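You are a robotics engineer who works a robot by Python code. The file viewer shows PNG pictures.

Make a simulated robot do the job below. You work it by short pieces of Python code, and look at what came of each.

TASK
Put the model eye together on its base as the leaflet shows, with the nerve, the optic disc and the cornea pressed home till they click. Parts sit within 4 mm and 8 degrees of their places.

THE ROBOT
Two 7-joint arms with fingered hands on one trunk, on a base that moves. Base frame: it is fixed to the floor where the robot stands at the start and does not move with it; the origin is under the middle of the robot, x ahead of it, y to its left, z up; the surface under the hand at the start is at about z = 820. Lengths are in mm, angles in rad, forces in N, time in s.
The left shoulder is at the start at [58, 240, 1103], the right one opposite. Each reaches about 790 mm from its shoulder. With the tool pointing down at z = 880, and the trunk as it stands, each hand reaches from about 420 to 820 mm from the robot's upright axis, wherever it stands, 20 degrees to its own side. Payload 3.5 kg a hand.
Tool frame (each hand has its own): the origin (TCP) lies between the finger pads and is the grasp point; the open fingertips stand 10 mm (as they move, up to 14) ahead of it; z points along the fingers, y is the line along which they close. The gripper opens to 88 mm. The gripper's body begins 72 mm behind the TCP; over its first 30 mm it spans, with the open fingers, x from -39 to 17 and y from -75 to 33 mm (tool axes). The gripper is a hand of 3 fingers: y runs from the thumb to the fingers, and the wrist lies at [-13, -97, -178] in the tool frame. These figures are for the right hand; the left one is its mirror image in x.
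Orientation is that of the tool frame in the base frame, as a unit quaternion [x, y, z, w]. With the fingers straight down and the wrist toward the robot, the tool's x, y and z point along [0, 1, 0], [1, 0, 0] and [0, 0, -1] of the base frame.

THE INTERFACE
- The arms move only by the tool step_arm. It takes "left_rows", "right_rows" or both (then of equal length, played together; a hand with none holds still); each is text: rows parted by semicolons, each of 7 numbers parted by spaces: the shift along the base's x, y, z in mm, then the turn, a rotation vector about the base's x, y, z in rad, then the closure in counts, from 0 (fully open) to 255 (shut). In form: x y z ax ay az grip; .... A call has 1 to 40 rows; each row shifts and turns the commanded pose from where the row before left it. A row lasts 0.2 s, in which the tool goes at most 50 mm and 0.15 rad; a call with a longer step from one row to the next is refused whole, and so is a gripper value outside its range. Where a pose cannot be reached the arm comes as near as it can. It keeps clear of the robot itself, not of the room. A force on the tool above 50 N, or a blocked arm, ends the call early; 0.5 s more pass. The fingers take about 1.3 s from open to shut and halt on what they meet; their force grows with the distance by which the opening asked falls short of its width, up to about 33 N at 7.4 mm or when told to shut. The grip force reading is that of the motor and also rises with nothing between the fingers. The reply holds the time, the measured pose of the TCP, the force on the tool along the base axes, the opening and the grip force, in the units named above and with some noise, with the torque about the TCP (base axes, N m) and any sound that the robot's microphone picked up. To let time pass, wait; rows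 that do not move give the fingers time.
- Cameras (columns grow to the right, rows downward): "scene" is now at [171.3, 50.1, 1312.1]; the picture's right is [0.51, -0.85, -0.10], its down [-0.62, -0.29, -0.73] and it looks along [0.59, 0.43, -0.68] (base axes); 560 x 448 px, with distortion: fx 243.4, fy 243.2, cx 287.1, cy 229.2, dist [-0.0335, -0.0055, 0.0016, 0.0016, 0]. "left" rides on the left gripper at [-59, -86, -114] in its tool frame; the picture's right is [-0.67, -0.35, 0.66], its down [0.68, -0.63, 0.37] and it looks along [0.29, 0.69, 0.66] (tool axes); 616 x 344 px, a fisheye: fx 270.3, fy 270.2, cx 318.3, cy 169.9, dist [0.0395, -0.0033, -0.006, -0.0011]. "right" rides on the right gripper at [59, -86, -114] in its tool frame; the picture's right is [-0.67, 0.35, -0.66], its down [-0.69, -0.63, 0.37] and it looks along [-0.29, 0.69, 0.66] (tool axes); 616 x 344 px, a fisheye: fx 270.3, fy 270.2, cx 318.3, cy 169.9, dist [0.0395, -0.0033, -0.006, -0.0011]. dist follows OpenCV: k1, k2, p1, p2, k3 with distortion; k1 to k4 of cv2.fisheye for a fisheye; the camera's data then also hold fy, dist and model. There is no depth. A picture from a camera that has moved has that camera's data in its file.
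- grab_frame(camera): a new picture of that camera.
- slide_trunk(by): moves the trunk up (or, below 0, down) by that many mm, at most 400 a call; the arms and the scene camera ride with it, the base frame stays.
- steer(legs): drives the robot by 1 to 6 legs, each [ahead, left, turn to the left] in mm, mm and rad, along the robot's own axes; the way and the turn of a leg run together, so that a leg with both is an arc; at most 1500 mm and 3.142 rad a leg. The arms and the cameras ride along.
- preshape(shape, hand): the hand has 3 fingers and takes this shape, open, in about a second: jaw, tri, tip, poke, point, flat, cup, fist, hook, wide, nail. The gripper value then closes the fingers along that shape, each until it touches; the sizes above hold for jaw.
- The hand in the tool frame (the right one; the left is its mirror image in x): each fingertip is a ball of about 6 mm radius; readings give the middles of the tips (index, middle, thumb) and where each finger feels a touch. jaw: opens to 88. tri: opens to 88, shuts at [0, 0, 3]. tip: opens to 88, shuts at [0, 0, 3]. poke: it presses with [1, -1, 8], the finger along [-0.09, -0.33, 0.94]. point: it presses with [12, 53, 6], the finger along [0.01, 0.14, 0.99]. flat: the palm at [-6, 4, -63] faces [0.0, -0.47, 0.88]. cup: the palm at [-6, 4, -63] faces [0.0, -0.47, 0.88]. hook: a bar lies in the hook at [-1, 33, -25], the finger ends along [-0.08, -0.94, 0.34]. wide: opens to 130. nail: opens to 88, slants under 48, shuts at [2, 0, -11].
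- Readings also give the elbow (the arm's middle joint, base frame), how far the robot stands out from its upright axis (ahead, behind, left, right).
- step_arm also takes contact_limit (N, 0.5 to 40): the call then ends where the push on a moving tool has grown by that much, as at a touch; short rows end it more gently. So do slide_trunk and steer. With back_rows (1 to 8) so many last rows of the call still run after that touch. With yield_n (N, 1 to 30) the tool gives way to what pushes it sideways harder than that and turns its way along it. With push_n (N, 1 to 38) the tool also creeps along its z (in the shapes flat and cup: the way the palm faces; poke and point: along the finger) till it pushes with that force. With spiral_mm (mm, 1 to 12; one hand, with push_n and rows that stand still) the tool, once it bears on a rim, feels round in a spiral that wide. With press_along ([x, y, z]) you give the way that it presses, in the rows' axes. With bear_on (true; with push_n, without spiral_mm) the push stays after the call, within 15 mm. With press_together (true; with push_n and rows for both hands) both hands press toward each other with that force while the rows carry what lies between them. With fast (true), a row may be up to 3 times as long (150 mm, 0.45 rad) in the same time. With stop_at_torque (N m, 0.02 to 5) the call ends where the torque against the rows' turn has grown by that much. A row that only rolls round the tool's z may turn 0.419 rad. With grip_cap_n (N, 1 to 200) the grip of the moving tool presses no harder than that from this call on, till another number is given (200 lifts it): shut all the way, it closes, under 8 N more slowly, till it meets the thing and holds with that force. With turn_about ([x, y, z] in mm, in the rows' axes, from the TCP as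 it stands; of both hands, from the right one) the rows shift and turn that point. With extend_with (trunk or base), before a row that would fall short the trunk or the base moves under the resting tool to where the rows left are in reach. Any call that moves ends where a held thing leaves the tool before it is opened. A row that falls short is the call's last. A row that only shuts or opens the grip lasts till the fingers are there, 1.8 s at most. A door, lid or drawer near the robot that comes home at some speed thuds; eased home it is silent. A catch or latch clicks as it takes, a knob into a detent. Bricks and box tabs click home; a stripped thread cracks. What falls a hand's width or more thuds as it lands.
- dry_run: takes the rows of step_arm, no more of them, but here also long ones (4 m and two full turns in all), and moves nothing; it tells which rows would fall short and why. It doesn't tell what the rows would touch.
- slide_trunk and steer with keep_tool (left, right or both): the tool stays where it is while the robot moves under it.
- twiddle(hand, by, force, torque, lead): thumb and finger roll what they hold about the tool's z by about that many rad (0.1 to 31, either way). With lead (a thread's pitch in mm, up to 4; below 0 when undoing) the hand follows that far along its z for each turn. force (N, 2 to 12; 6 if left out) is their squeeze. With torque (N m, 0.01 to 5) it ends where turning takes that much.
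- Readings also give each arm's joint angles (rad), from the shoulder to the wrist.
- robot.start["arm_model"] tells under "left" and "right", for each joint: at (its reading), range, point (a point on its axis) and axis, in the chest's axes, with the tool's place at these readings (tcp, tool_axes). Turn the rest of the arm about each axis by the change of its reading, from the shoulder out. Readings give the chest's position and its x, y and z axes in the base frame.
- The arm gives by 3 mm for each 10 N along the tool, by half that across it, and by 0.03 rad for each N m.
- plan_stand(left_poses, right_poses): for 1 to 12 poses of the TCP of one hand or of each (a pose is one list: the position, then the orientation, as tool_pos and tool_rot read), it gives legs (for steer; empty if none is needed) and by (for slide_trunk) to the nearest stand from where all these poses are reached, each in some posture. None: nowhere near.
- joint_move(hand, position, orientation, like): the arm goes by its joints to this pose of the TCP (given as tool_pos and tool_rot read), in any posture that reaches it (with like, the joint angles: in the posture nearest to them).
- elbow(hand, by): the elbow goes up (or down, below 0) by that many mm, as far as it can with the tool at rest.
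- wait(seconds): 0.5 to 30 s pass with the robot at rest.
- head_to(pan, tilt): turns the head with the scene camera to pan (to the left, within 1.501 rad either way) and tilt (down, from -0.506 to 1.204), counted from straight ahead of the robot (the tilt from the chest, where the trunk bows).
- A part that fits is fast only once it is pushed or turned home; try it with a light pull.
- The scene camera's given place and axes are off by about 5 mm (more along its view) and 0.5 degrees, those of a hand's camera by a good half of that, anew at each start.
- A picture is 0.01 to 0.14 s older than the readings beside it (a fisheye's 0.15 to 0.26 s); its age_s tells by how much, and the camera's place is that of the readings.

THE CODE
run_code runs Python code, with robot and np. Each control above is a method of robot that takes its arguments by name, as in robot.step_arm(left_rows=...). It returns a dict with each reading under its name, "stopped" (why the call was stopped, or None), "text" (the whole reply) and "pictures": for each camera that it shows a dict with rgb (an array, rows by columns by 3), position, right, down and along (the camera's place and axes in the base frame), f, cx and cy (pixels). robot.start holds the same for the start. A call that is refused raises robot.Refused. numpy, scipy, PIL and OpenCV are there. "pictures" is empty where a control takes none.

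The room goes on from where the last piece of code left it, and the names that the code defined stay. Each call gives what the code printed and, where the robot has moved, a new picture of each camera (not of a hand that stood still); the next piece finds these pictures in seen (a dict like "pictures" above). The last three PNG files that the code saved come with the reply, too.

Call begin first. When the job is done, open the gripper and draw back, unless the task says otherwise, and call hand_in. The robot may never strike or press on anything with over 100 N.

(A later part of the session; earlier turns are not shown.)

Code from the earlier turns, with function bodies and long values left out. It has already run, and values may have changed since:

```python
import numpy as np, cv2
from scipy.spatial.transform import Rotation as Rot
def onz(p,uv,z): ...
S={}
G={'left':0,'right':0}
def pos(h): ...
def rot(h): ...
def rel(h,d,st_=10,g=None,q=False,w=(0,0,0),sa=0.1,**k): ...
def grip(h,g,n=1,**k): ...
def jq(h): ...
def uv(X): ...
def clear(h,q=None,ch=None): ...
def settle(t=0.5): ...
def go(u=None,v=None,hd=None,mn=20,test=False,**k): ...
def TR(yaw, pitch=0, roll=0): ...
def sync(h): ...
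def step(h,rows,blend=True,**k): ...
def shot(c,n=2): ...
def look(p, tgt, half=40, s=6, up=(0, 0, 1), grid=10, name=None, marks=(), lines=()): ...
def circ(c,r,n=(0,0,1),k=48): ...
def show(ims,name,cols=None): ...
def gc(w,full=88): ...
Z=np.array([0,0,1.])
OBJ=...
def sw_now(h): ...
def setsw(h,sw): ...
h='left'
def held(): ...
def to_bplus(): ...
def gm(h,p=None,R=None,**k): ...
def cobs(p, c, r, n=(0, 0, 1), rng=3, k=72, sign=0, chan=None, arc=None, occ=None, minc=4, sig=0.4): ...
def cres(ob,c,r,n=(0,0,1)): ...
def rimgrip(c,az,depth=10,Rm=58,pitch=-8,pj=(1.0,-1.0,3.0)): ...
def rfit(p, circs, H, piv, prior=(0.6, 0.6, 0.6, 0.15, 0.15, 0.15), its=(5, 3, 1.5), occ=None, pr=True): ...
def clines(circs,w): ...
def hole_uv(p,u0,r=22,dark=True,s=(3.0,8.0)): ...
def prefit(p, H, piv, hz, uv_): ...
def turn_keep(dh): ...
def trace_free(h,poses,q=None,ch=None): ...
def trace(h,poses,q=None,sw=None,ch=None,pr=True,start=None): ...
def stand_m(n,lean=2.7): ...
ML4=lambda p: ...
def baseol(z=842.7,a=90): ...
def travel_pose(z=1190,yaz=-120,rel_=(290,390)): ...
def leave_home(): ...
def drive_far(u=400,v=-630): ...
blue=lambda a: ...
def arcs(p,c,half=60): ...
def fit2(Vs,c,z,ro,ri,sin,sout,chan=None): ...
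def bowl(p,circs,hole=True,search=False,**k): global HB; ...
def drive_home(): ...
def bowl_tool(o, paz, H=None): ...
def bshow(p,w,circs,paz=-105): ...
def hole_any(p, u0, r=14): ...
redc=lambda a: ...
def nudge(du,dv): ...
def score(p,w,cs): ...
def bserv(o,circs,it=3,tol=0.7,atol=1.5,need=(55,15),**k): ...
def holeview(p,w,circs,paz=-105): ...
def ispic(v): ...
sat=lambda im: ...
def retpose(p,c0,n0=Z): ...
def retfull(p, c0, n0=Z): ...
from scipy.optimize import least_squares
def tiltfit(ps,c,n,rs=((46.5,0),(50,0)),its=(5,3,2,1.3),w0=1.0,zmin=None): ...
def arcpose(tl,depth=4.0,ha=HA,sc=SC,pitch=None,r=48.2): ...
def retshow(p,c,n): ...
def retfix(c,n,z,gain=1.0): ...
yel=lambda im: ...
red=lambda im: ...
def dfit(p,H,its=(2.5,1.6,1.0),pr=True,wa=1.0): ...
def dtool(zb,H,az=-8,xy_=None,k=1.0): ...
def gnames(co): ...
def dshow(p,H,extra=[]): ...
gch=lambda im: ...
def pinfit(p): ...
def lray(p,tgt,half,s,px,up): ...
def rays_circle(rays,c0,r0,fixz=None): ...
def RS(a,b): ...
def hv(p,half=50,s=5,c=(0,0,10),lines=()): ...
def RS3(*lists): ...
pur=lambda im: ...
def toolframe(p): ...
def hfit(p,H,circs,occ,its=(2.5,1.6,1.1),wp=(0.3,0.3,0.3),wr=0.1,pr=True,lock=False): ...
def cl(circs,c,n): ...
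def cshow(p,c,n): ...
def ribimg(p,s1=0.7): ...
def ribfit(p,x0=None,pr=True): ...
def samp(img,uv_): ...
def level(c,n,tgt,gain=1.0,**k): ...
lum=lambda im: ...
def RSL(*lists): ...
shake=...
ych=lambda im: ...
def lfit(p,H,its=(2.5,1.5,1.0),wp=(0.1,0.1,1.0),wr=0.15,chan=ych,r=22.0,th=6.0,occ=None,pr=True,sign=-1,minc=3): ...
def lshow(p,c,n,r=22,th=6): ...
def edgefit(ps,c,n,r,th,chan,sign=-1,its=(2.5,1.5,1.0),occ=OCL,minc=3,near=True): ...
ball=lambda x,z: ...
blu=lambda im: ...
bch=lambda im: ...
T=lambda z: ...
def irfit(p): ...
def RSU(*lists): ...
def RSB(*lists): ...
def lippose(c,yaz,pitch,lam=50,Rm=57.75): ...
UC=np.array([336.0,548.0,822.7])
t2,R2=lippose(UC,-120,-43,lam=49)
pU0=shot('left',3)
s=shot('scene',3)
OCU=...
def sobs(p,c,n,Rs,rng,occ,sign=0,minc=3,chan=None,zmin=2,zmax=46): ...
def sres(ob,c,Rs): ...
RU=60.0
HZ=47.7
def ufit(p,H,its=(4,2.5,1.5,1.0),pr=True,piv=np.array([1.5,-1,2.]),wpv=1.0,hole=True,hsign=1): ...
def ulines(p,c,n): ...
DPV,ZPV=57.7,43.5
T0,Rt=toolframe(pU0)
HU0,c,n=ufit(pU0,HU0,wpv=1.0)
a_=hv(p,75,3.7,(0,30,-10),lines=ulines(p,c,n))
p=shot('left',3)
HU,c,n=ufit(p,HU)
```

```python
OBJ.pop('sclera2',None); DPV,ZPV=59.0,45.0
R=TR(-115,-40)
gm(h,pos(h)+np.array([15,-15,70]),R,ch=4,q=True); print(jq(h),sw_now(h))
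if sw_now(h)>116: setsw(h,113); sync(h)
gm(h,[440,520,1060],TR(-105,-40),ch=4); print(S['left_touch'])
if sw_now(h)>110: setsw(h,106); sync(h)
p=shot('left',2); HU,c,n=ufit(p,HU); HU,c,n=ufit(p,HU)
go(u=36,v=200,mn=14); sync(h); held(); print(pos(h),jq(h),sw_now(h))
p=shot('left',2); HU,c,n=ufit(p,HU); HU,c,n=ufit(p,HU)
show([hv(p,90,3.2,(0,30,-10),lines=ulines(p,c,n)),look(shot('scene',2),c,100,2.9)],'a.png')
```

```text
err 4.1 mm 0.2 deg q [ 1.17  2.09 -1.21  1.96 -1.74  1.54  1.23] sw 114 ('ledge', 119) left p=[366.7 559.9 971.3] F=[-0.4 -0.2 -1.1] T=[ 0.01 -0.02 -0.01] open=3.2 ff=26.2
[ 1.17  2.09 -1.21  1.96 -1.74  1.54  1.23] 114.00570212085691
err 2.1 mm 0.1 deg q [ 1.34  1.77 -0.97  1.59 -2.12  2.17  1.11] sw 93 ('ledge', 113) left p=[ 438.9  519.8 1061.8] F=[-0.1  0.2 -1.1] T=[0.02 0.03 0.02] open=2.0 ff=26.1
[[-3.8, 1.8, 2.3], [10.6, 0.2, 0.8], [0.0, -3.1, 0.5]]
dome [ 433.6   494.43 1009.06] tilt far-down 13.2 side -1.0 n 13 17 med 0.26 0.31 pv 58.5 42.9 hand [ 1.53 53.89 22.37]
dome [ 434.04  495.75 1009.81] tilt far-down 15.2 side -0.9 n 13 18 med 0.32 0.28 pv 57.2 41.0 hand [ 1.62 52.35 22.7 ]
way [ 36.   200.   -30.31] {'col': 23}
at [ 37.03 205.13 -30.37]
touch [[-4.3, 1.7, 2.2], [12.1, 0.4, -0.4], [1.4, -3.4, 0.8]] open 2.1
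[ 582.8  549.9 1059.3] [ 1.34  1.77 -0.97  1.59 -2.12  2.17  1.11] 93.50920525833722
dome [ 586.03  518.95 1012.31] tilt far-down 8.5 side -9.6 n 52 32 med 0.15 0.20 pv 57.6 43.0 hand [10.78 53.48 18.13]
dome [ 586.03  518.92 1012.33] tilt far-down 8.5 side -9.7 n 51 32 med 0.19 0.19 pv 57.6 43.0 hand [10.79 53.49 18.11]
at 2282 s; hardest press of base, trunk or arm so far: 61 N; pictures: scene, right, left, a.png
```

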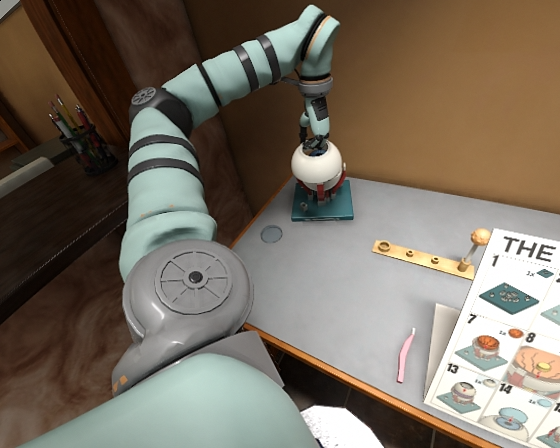

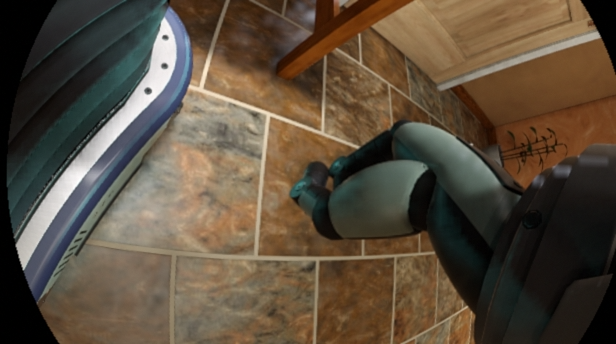

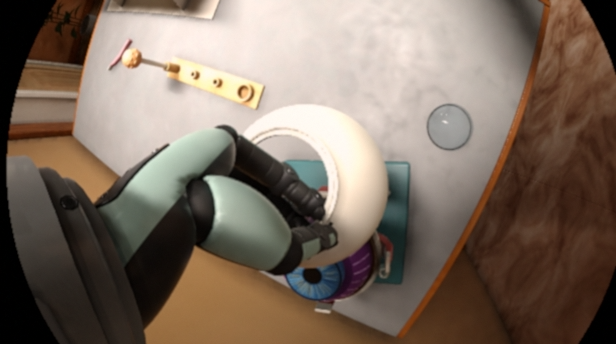

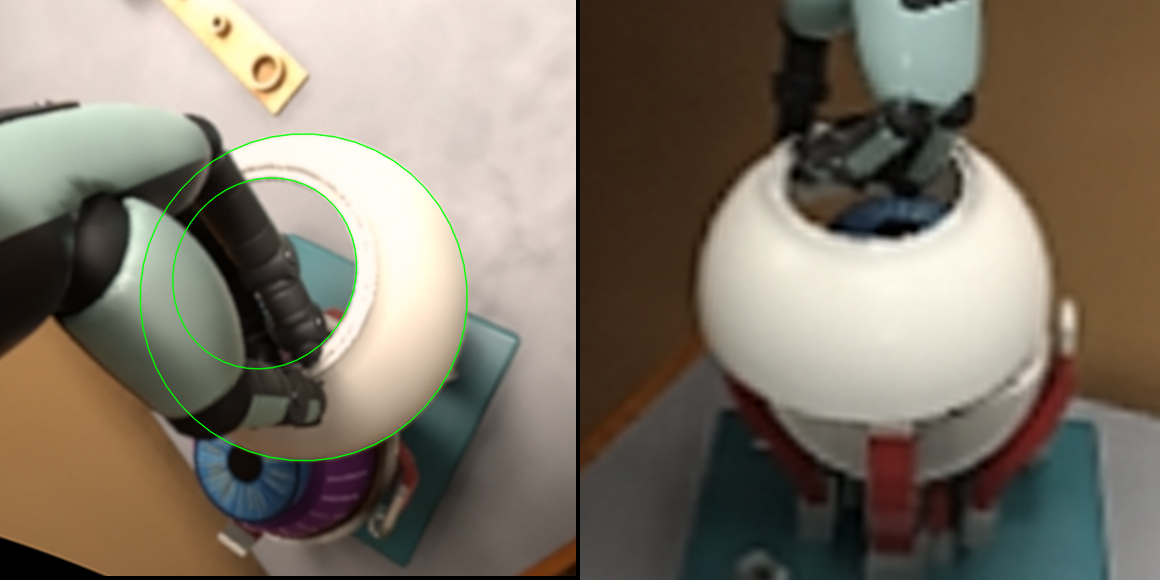

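```python
SC0=np.array([662.8,559.1,941.8])
def utarget(delta,th,sh=1.2):
    d=rot(h)[:,1].copy(); d[2]=0; d/=np.linalg.norm(d); return SC0+delta*Z+sh*d, d*np.sin(np.radians(th))+Z*np.cos(np.radians(th))
def umove(c,n,ct,nt,gain=1.0,st_=3,**k):
    a=np.cross(n,nt); s_=np.linalg.norm(a); Rw=Rot.from_rotvec(a/max(s_,1e-9)*np.arcsin(min(1,s_))*gain).as_matrix()
    t=pos(h); dp=c+Rw@(t-c)-t+(ct-c); r=rel(h,dp,w=Rot.from_matrix(Rw).as_rotvec(),sa=0.03,st_=st_,**k); return r
def ulook(n_=2):
    global HU
    p=shot('left',n_); HU,c,n=ufit(p,HU,pr=False); HU,c,n=ufit(p,HU); return p,c,n
def ushow(p,c,n):
    s=shot('scene',3); show([look(p,SC0+30*Z,80,3.6,up=rot(h)[:,1],lines=ulines(p,c,n)+[circ(SC0+47.8*Z,27.5),circ(SC0,60)]),look(p,SC0+30*Z,80,3.6,up=rot(h)[:,1]),look(s,SC0+25*Z,80,3.6)],'a.png')
if sw_now(h)<100: setsw(h,104); sync(h)
p,c,n=ulook()
ct,nt=utarget(68,7); umove(c,n,ct,nt,st_=12,contact_limit=None) if False else umove(c,n,ct,nt,st_=12)
p,c,n=ulook(); print(jq(h),S['left_touch']); ushow(p,c,n)
```

```text
elbow 42 None sw 103 [ 2.32  1.78 -2.1   1.59 -1.91  1.95  1.2 ] ('ledge', 145)
dome [ 582.63  520.32 1011.33] tilt far-down 9.2 side -6.0 n 50 32 med 0.12 0.19 pv 57.8 43.2 hand [ 7.27 53.96 19.06]
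left p=[ 667.9  588.6 1058.3] F=[-0.4 -0.4 -1.5] T=[0.06 0.   0.  ] open=3.1 ff=26.3
dome [ 661.46  557.78 1009.53] tilt far-down 7.1 side 1.3 n 48 31 med 0.09 0.20 pv 58.3 43.5 hand [ 6.5  54.37 19.53]
[ 2.05  1.39 -2.13  0.82 -1.71  2.03  0.7 ] [[-4.2, 2.5, 0.8], [12.1, 2.1, 1.2], [2.5, -2.8, 0.8]]
at 2287 s; hardest press of base, trunk or arm so far: 61 N; pictures: scene, left, a.png
```

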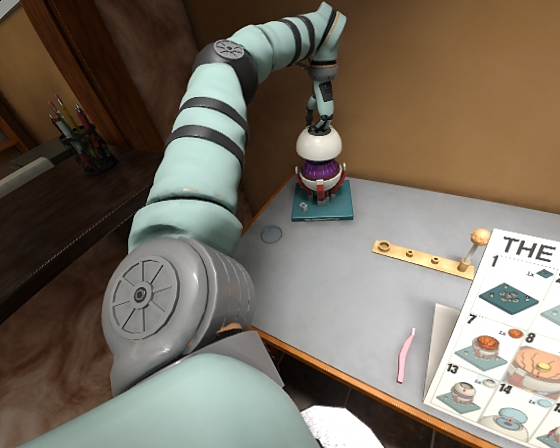

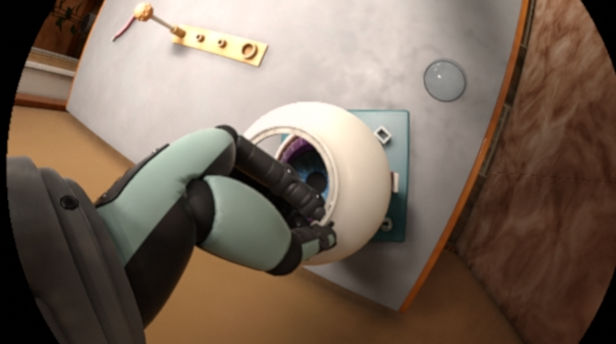

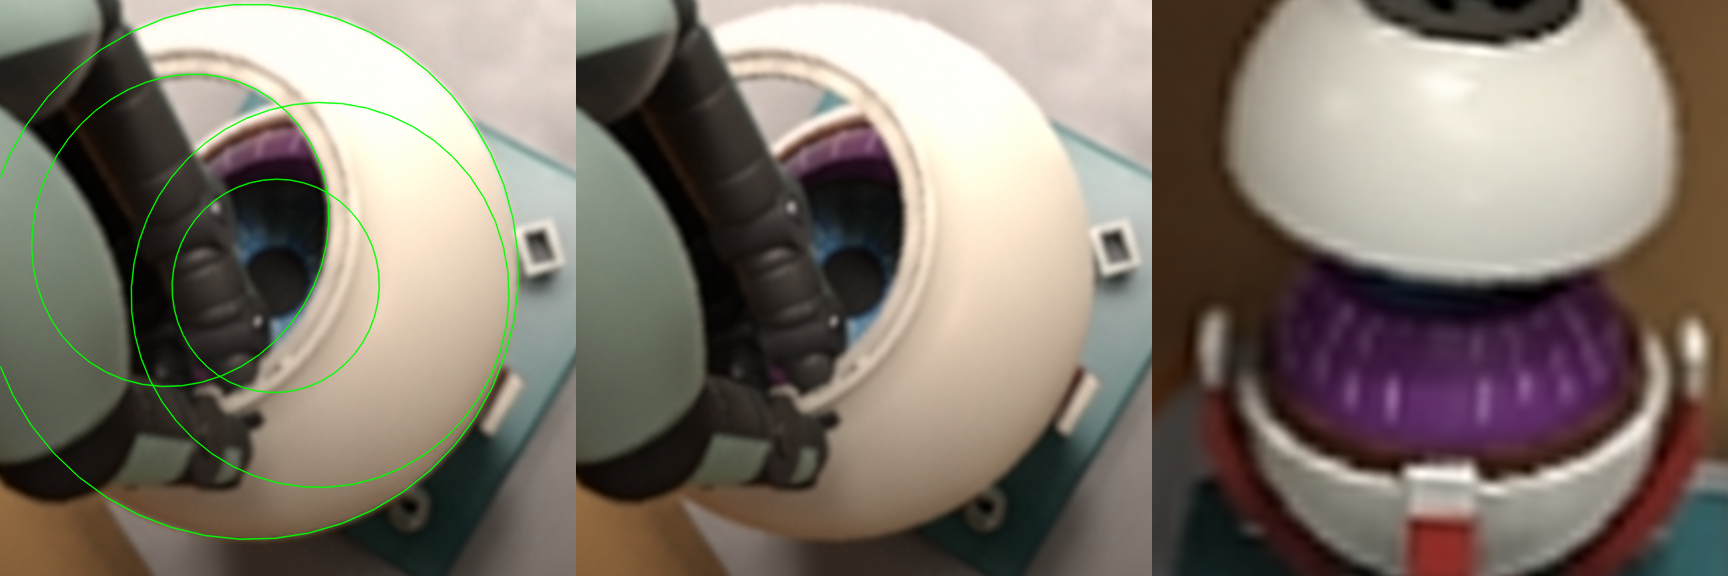

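```python
import inspect
p,c,n=ulook(); ushow(p,c,n); print(pos(h), S['left_mean force'] if 'left_mean force' in S else None, G, [k for k in S.keys()][:60])
```

```text
dome [ 662.48  562.86 1005.5 ] tilt far-down 14.7 side 1.8 n 10 13 med 0.26 0.19 pv 59.2 43.4 hand [ 6.83 52.88 26.04]
[ 668.1  588.6 1058.2] [0.04, -0.07, -0.42] {'left': 255, 'right': 0} ['stopped', 'time', 'left_tool_pos', 'left_tool_rot', 'left_contact_force', 'left_torque', 'left_opening', 'left_finger_force', 'left_shape', 'left_fingertips', 'left_joint angles', 'left_elbow', 'right_tool_pos', 'right_tool_rot', 'right_contact_force', 'right_torque', 'right_opening', 'right_finger_force', 'right_shape', 'right_fingertips', 'right_joint angles', 'right_elbow', 'trunk travel left (down, up)', 'robot x, y, heading', 'stands out', 'chest position', 'chest axes', 'head pan, tilt', 'arm_model', 'text', 'cut short', "right joints allow a turn about the tool's z of", 'taken', 'left_mean force', 'right_mean force', 'the left forearm leant on something, up to 110 N', 'hardest press of base, trunk or arm so far', 'stops so far', 'stopped in leg 1', 'the left forearm leant on something, up to 12 N', 'right hand out of reach, approached as far as the arm can', "left joints allow a turn about the tool's z of", 'stopped in row 8 (left hand)', 'left_touch', 'stopped in row 6 (left hand)', 'heard', 'stopped in row 9 (left hand)', 'the left forearm leant on something, up to 21 N', 'the left forearm leant on something, up to 9 N', 'stopped in row 5 (left hand)', 'stopped in row 4 (left hand)', 'stopped in row 14 (left hand)', 'stopped in row 11 (left hand)', 'stopped in row 3 (left hand)', 'stopped in row 7 (left hand)', 'left hand out of reach, approached as far as the arm can']
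at 2288 s; hardest press of base, trunk or arm so far: 61 N; pictures: scene, a.png
```

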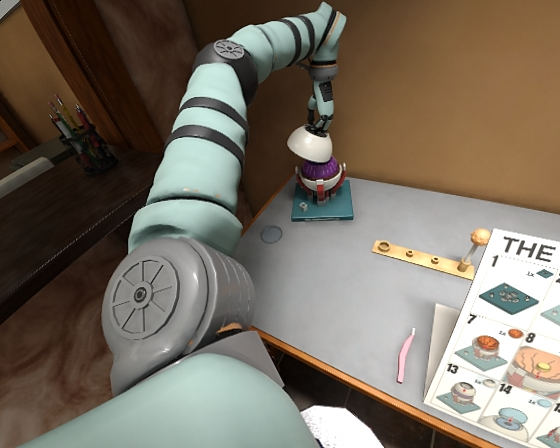

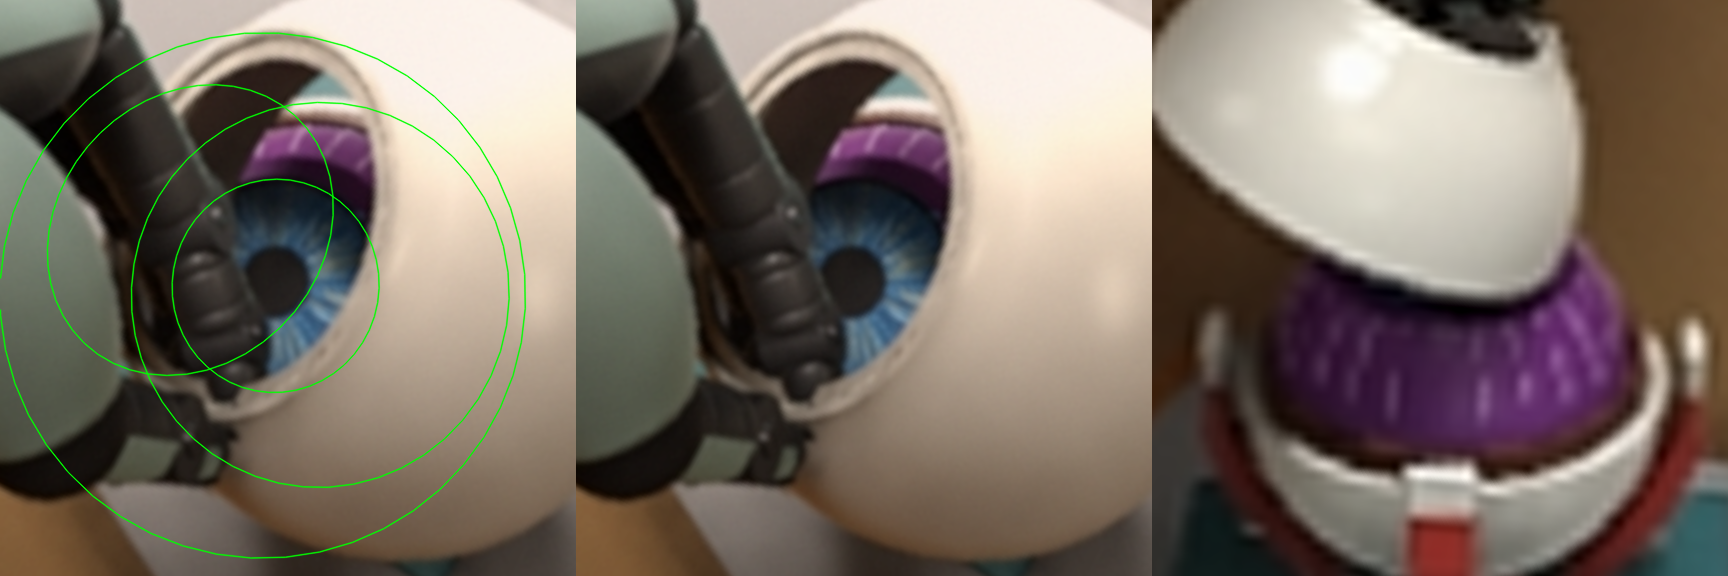

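```python
ims=[]
for i in range(6):
    p=shot('left',1); ims.append(look(p,SC0+50*Z,100,1.6,up=rot(h)[:,1])); 
    robot.wait(seconds=0.5)
show(ims,'a.png'); r=robot.wait(seconds=0.5); print(r['text'])
```

```text
time: 2295.7
left_tool_pos: [667.9, 588.5, 1058.5]
left_tool_rot: [0.935, -0.138, -0.007, -0.327]
left_contact_force: [0.8, -0.3, 0.5]
left_mean force: [0.04, 0.03, 0.1]
left_torque: [-0.01, 0.0, -0.02]
left_opening: 0.1
left_finger_force: 26.0
left_shape: jaw
left_fingertips: [[-3.8, -7.1, -0.7], [9.1, -5.1, -1.9], [-13.0, 15.3, -7.7]]
left_joint angles: [2.049, 1.393, -2.128, 0.817, -1.709, 2.033, 0.705]
left_elbow: [402.3, 541.7, 1247.1]
right_tool_pos: [-61.8, -103.8, 410.8]
right_tool_rot: [0.85, 0.517, -0.091, -0.046]
right_contact_force: [-0.7, -0.5, 0.4]
right_mean force: [-0.02, -0.03, -0.02]
right_torque: [-0.01, -0.03, 0.03]
right_opening: 0.0
right_finger_force: 0.0
right_shape: fist
right_fingertips: [[4.3, -4.3, -48.1], [-8.1, -6.5, -47.9], [16.8, 14.3, -15.8]]
right_joint angles: [-0.522, 0.089, -0.014, 1.148, 0.328, -0.007, -0.291]
right_elbow: [-195.4, 5.2, 868.4]
trunk travel left (down, up): [-200.0, 254.0]
robot x, y, heading: [4.3, 208.4, -0.373]
stands out: [581.0, 257.0, 624.0, 349.0]
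chest position: [24.2, 199.0, 1122.7]
chest axes: [[0.919, -0.3548, -0.1717], [0.36, 0.933, -0.0011], [0.1605, -0.0608, 0.9852]]
head pan, tilt: [1.0, 0.7]
hardest press of base, trunk or arm so far: 61 N
stops so far: 2
at 2296 s; hardest press of base, trunk or arm so far: 61 N; pictures: scene, left, a.png
```

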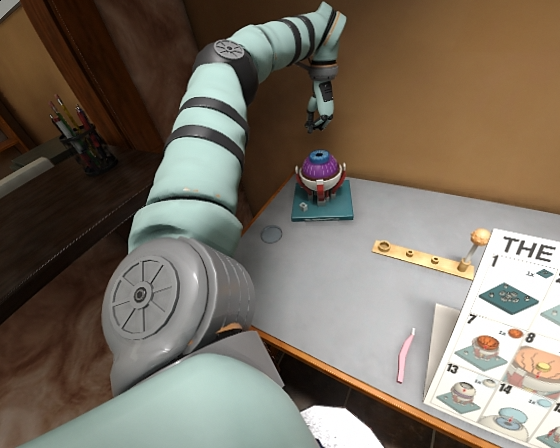

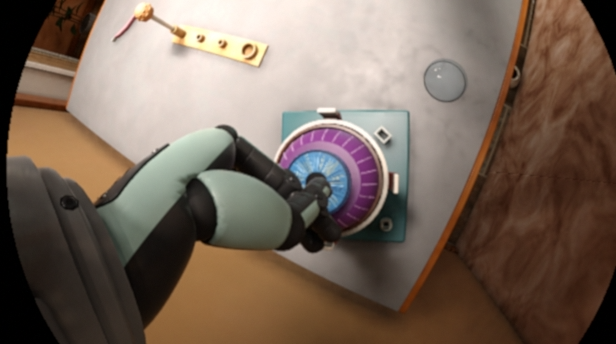

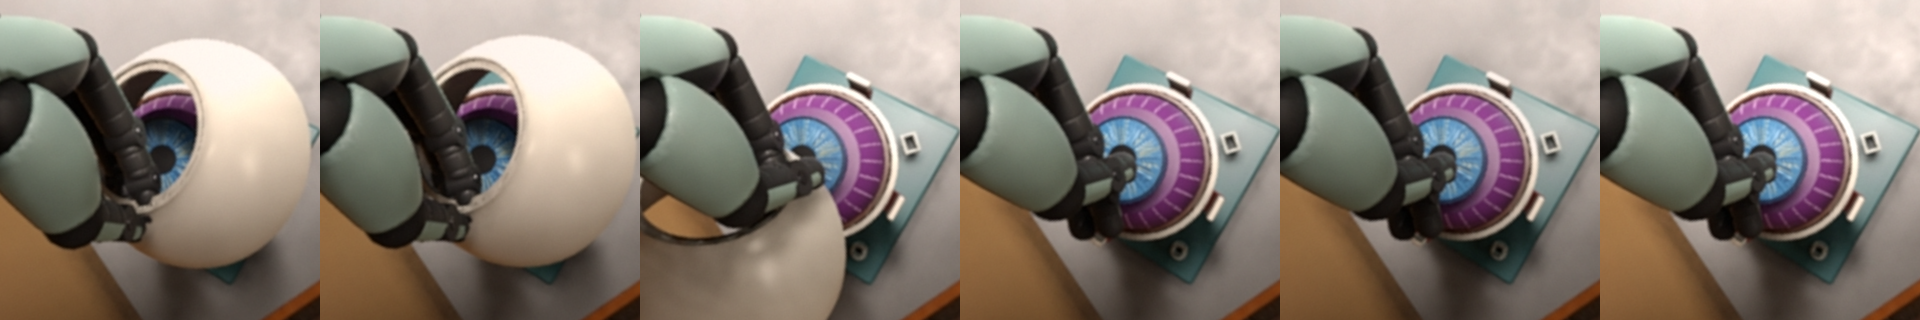

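```python
from PIL import Image
print(S.get('heard'))
p=shot('left',2); s=shot('scene',2)
Image.fromarray(p['rgb']).resize((1232,688),Image.BICUBIC).save('a.png')
Image.fromarray(s['rgb']).resize((1120,896),Image.BICUBIC).save('b.png')
print(p['position'],p['along'],p['right'],p['down'])
print(uv(SC0[:2]) if True else '')
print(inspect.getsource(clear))
```

```text
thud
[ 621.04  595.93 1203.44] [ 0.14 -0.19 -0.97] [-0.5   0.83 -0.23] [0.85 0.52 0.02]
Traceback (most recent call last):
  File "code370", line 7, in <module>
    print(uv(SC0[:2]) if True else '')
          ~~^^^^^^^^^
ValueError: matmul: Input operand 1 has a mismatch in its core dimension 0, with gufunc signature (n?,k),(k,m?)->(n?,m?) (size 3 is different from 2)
at 2297 s; hardest press of base, trunk or arm so far: 61 N; pictures: scene, a.png, b.png
```

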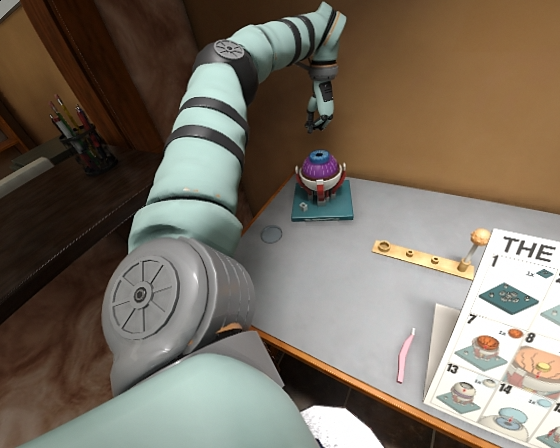

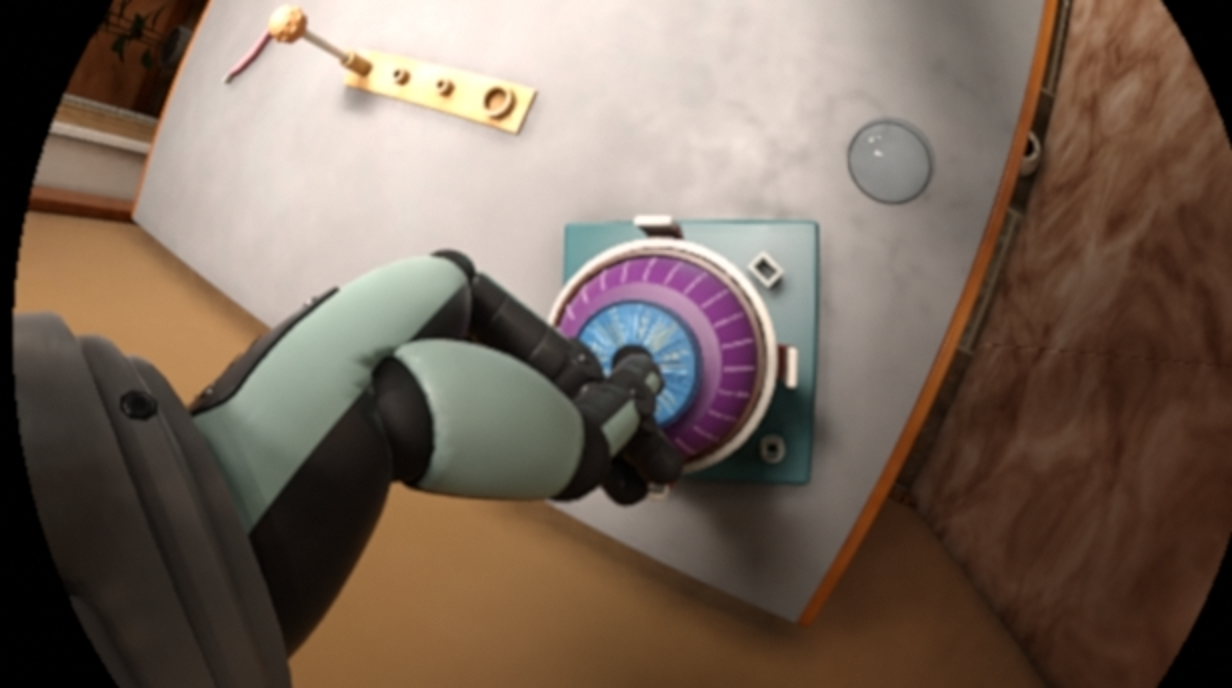

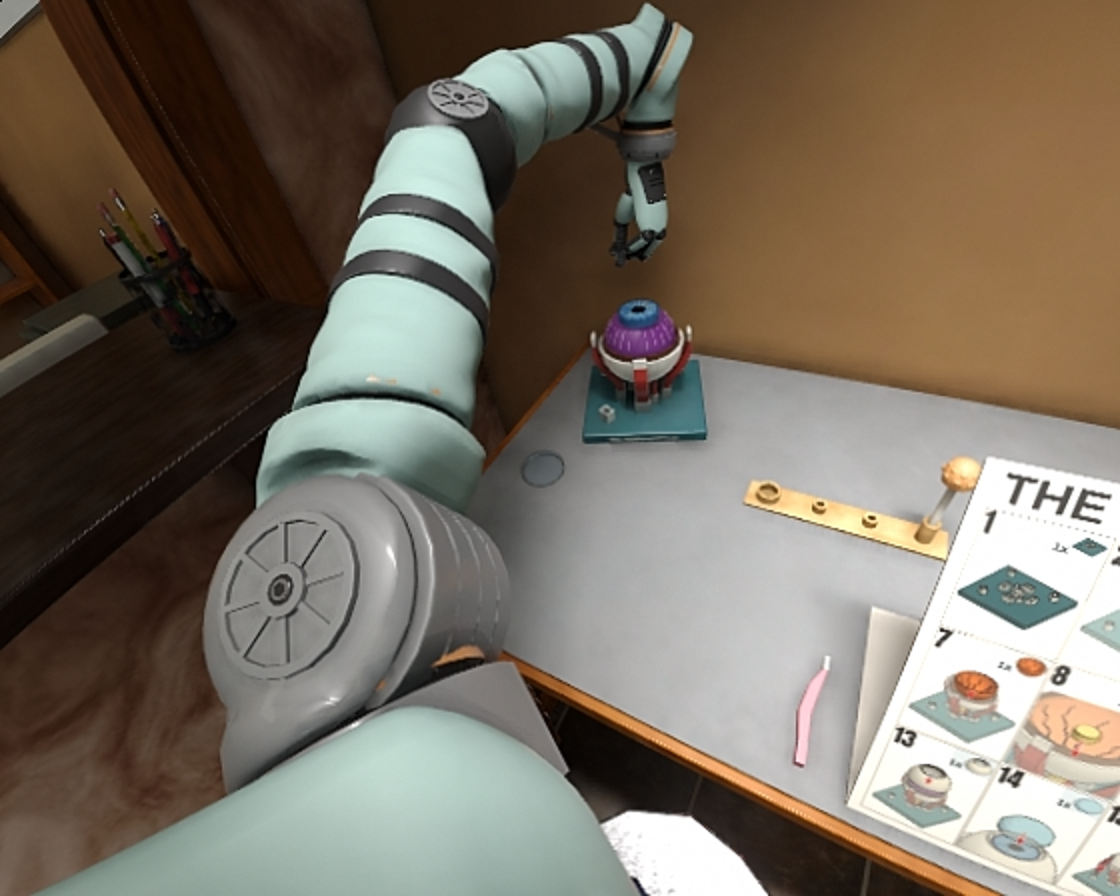

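```python
im=p['rgb'][50:105,490:545]
Image.fromarray(im).resize((825,825),Image.BICUBIC).save('a.png')
print(robot.start['text'][:3000])
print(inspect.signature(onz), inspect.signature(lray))
print(onz(p,(515.5,76),50))
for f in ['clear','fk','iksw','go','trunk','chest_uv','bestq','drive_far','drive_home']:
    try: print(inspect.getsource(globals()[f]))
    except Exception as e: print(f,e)
```

```text
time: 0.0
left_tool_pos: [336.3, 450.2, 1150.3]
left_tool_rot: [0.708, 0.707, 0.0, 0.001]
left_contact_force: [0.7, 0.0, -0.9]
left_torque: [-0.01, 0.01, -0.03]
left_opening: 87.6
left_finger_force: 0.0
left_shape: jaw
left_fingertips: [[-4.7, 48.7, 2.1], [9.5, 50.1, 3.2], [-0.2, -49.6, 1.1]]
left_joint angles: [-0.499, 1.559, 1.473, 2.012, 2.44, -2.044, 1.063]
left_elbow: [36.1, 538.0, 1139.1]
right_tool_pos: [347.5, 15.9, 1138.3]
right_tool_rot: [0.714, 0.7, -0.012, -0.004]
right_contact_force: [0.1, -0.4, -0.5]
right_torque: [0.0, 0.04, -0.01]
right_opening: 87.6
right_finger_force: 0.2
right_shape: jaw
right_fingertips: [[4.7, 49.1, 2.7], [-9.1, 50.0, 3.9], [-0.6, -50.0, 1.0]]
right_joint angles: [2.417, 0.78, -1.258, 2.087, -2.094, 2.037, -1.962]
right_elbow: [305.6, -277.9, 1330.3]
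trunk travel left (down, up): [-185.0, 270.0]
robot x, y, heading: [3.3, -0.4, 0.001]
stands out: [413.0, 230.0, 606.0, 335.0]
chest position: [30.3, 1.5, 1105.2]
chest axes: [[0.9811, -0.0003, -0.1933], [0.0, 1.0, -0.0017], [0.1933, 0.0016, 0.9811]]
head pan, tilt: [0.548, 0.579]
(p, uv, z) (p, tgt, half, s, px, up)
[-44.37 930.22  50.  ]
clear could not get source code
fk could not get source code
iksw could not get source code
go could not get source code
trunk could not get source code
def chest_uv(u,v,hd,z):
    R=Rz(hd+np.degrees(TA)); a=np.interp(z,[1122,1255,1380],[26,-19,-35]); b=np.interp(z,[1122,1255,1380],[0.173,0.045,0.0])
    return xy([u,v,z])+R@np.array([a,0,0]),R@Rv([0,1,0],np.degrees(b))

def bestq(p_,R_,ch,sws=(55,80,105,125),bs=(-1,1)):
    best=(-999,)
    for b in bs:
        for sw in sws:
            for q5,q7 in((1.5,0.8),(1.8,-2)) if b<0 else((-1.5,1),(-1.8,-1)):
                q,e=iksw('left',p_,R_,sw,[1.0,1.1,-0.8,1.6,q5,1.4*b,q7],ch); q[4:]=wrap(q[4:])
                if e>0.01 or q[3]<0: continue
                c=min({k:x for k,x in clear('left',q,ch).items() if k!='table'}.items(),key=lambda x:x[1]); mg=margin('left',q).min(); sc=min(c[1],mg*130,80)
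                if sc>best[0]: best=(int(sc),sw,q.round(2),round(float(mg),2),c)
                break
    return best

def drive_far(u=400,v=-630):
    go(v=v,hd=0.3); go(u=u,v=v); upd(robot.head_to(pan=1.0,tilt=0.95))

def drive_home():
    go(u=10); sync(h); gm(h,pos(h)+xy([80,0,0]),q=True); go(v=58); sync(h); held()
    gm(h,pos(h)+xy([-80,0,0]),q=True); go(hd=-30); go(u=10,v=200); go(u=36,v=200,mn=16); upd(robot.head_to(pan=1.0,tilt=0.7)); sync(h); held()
at 2297 s; hardest press of base, trunk or arm so far: 61 N; pictures: a.png
```

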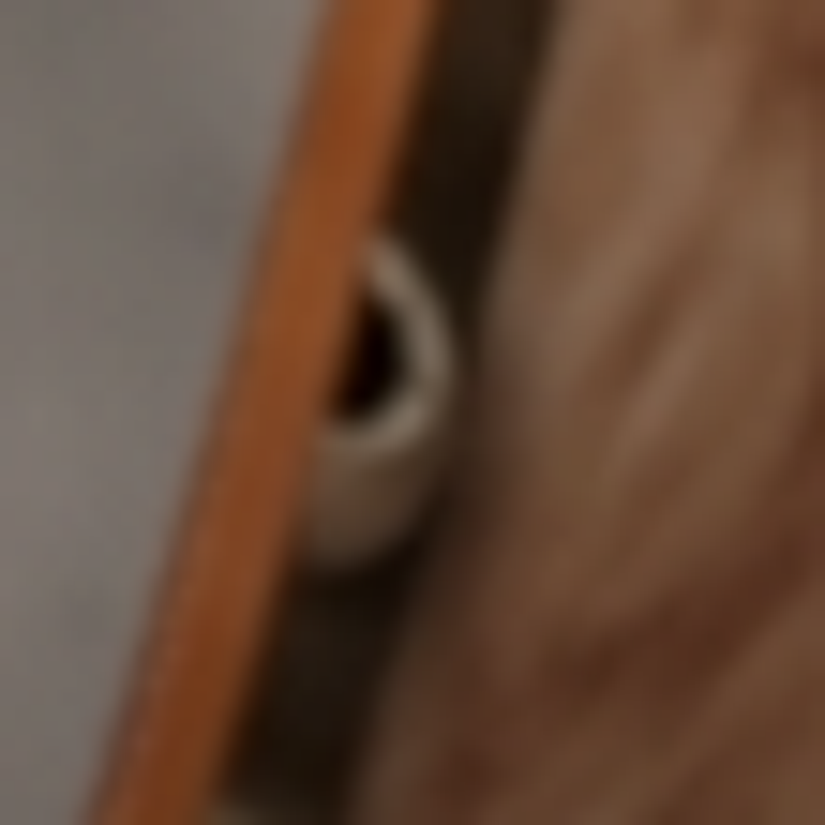

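```python
def quat(R): return list(map(float,Rot.from_matrix(R).as_quat()))
print(TR(0,0,0))
for z in (250,200,160,130,100,70,45):
    out=[]
    for pitch in (0,-28,28,-45,45):
        R=TR(0,pitch,0)
        try:
            r=robot.plan_stand(left_poses=[[0.,400.,float(z)]+quat(R)])
            out.append((pitch,r['text'].replace('\n','; ')[:140]))
        except Exception as e: out.append((pitch,str(e)[:100]))
    print(z); [print('  ',o) for o in out]
print(robot.start['arm_model']['left'])
```

```text
[[ 0.  1.  0.]
 [ 1.  0.  0.]
 [ 0.  0. -1.]]
250
   (0, 'legs: [[-225.0, -150.0, 0.0]]; by: -200.0')
   (-28, 'legs: [[-75.0, -75.0, 0.0]]; by: -200.0')
   (28, 'legs: [[-375.0, -150.0, 0.0]]; by: -200.0')
   (-45, 'legs: [[-75.0, -75.0, 0.0]]; by: -200.0')
   (45, 'legs: None; by: None')
200
   (0, 'legs: [[-375.0, -75.0, 0.0]]; by: -200.0')
   (-28, 'legs: [[-225.0, -75.0, 0.0]]; by: -200.0')
   (28, 'legs: None; by: None')
   (-45, 'legs: [[-150.0, -75.0, 0.0]]; by: -200.0')
   (45, 'legs: None; by: None')
160
   (0, 'legs: [[-300.0, -75.0, 0.0]]; by: -200.0')
   (-28, 'legs: [[-225.0, -75.0, 0.0]]; by: -200.0')
   (28, 'legs: None; by: None')
   (-45, 'legs: [[-150.0, -75.0, 0.0]]; by: -200.0')
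   (45, 'legs: None; by: None')
130
   (0, 'legs: None; by: None')
   (-28, 'legs: [[-225.0, -75.0, 0.0]]; by: -200.0')
   (28, 'legs: None; by: None')
   (-45, 'legs: [[-150.0, -75.0, 0.0]]; by: -200.0')
   (45, 'legs: None; by: None')
100
   (0, 'legs: None; by: None')
   (-28, 'legs: None; by: None')
   (28, 'legs: None; by: None')
   (-45, 'legs: None; by: None')
   (45, 'legs: None; by: None')
70
   (0, 'legs: None; by: None')
   (-28, 'legs: None; by: None')
   (28, 'legs: None; by: None')
   (-45, 'legs: None; by: None')
   (45, 'legs: None; by: None')
45
   (0, 'legs: None; by: None')
   (-28, 'legs: None; by: None')
   (28, 'legs: None; by: None')
   (-45, 'legs: None; by: None')
   (45, 'legs: None; by: None')
{'at': [-0.49829, 1.55788, 1.47271, 2.01324, 2.43927, -2.04378, 1.06308], 'range': [[-1.15192, 2.96706], [-0.40143, 2.56563], [-2.56563, 2.56563], [0.03491, 2.51327], [-2.86234, 2.86234], [-2.86234, 2.86234], [-3.00197, 3.00197]], 'point': [[37.3, 171.2, 1.1], [27.7, 237.8, 3.5], [14.4, 327.2, 5.7], [-1.2, 537.3, 35.1], [51.7, 530.0, 114.8], [158.3, 458.2, 260.6], [199.3, 458.3, 224.0]], 'axis': [[0.001, -0.9549, -0.2971], [0.8794, 0.1423, -0.4544], [0.1475, -0.9888, -0.0242], [0.8308, 0.1371, -0.5394], [-0.5482, 0.3696, -0.7503], [-0.8773, -0.4199, -0.2325], [-0.7459, -0.0016, 0.6661]], 'slides': [False, False, False, False, False, False, False], 'tcp': [288.0, 445.9, 105.1], 'tool_axes': [[0.0004, 1.0, 0.0029], [0.9808, -0.001, 0.1949], [0.1949, 0.0028, -0.9808]]}
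at 2297 s; hardest press of base, trunk or arm so far: 61 N; pictures: scene
```

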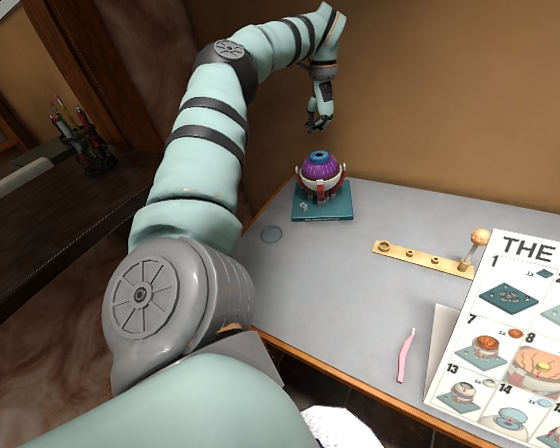

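```python
import linecache, re
def src(name):
    f=globals()[name]; co=f.__code__; fn=co.co_filename
    L=linecache.cache.get(fn)
    if L is None: return name+' : no cache '+fn
    lines=L[2]; i=co.co_firstlineno-1; out=[lines[i]]; i+=1
    while i<len(lines) and (lines[i].startswith(' ') or lines[i].strip()==''): out.append(lines[i]); i+=1
    return ''.join(out)
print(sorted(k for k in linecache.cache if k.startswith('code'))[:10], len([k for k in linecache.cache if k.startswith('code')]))
for f in ['clear','fk','iksw','go','trunk','rel','_gm0','step','setsw','trace','jgo','jpath','jmove','uv','xy','shot','look','onz','proj','lray','tri']:
    print(src(f))
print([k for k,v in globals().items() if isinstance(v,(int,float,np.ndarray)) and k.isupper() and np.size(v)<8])
```

```text
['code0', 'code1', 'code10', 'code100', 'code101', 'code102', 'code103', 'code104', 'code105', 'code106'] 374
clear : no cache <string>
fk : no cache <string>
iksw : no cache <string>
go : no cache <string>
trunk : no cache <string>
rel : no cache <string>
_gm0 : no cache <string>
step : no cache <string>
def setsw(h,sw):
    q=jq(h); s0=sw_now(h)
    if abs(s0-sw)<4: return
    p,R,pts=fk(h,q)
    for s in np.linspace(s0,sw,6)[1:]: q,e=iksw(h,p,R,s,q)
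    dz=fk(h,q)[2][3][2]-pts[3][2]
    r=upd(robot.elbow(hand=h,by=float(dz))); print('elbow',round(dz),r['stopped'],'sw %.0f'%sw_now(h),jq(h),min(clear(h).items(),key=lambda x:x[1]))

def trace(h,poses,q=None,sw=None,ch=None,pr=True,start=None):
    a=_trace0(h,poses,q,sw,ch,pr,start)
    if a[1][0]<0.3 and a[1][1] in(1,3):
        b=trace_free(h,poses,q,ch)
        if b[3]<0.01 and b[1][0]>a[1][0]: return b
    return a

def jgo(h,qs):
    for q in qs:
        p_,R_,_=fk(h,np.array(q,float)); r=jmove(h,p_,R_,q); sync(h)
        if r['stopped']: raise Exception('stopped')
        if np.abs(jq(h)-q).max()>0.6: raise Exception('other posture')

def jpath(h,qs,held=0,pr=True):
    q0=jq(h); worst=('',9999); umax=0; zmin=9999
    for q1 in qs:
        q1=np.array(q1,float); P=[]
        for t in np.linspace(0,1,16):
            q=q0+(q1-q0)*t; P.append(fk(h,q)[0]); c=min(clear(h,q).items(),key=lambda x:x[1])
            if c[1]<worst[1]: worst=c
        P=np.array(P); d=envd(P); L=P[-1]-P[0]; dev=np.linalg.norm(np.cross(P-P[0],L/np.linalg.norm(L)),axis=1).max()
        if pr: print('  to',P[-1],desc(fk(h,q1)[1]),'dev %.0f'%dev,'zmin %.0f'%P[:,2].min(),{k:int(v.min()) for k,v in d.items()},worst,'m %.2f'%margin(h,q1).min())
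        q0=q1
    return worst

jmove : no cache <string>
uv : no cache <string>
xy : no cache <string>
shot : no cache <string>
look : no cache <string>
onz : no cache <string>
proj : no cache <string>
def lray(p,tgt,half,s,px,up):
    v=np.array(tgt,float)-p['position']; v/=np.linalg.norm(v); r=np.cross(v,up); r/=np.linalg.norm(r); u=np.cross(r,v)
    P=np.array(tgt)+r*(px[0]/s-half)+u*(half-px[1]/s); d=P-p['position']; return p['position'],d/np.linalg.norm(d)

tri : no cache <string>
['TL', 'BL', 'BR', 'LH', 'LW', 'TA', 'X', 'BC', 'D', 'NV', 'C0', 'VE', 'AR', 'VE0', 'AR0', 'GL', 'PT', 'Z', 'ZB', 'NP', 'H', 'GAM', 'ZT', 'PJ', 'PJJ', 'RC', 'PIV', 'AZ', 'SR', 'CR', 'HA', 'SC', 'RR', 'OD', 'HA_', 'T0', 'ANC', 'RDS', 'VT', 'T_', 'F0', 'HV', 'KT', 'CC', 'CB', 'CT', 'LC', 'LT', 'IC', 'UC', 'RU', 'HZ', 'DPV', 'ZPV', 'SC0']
at 2297 s; hardest press of base, trunk or arm so far: 61 N; pictures: none, as the robot has not moved
```

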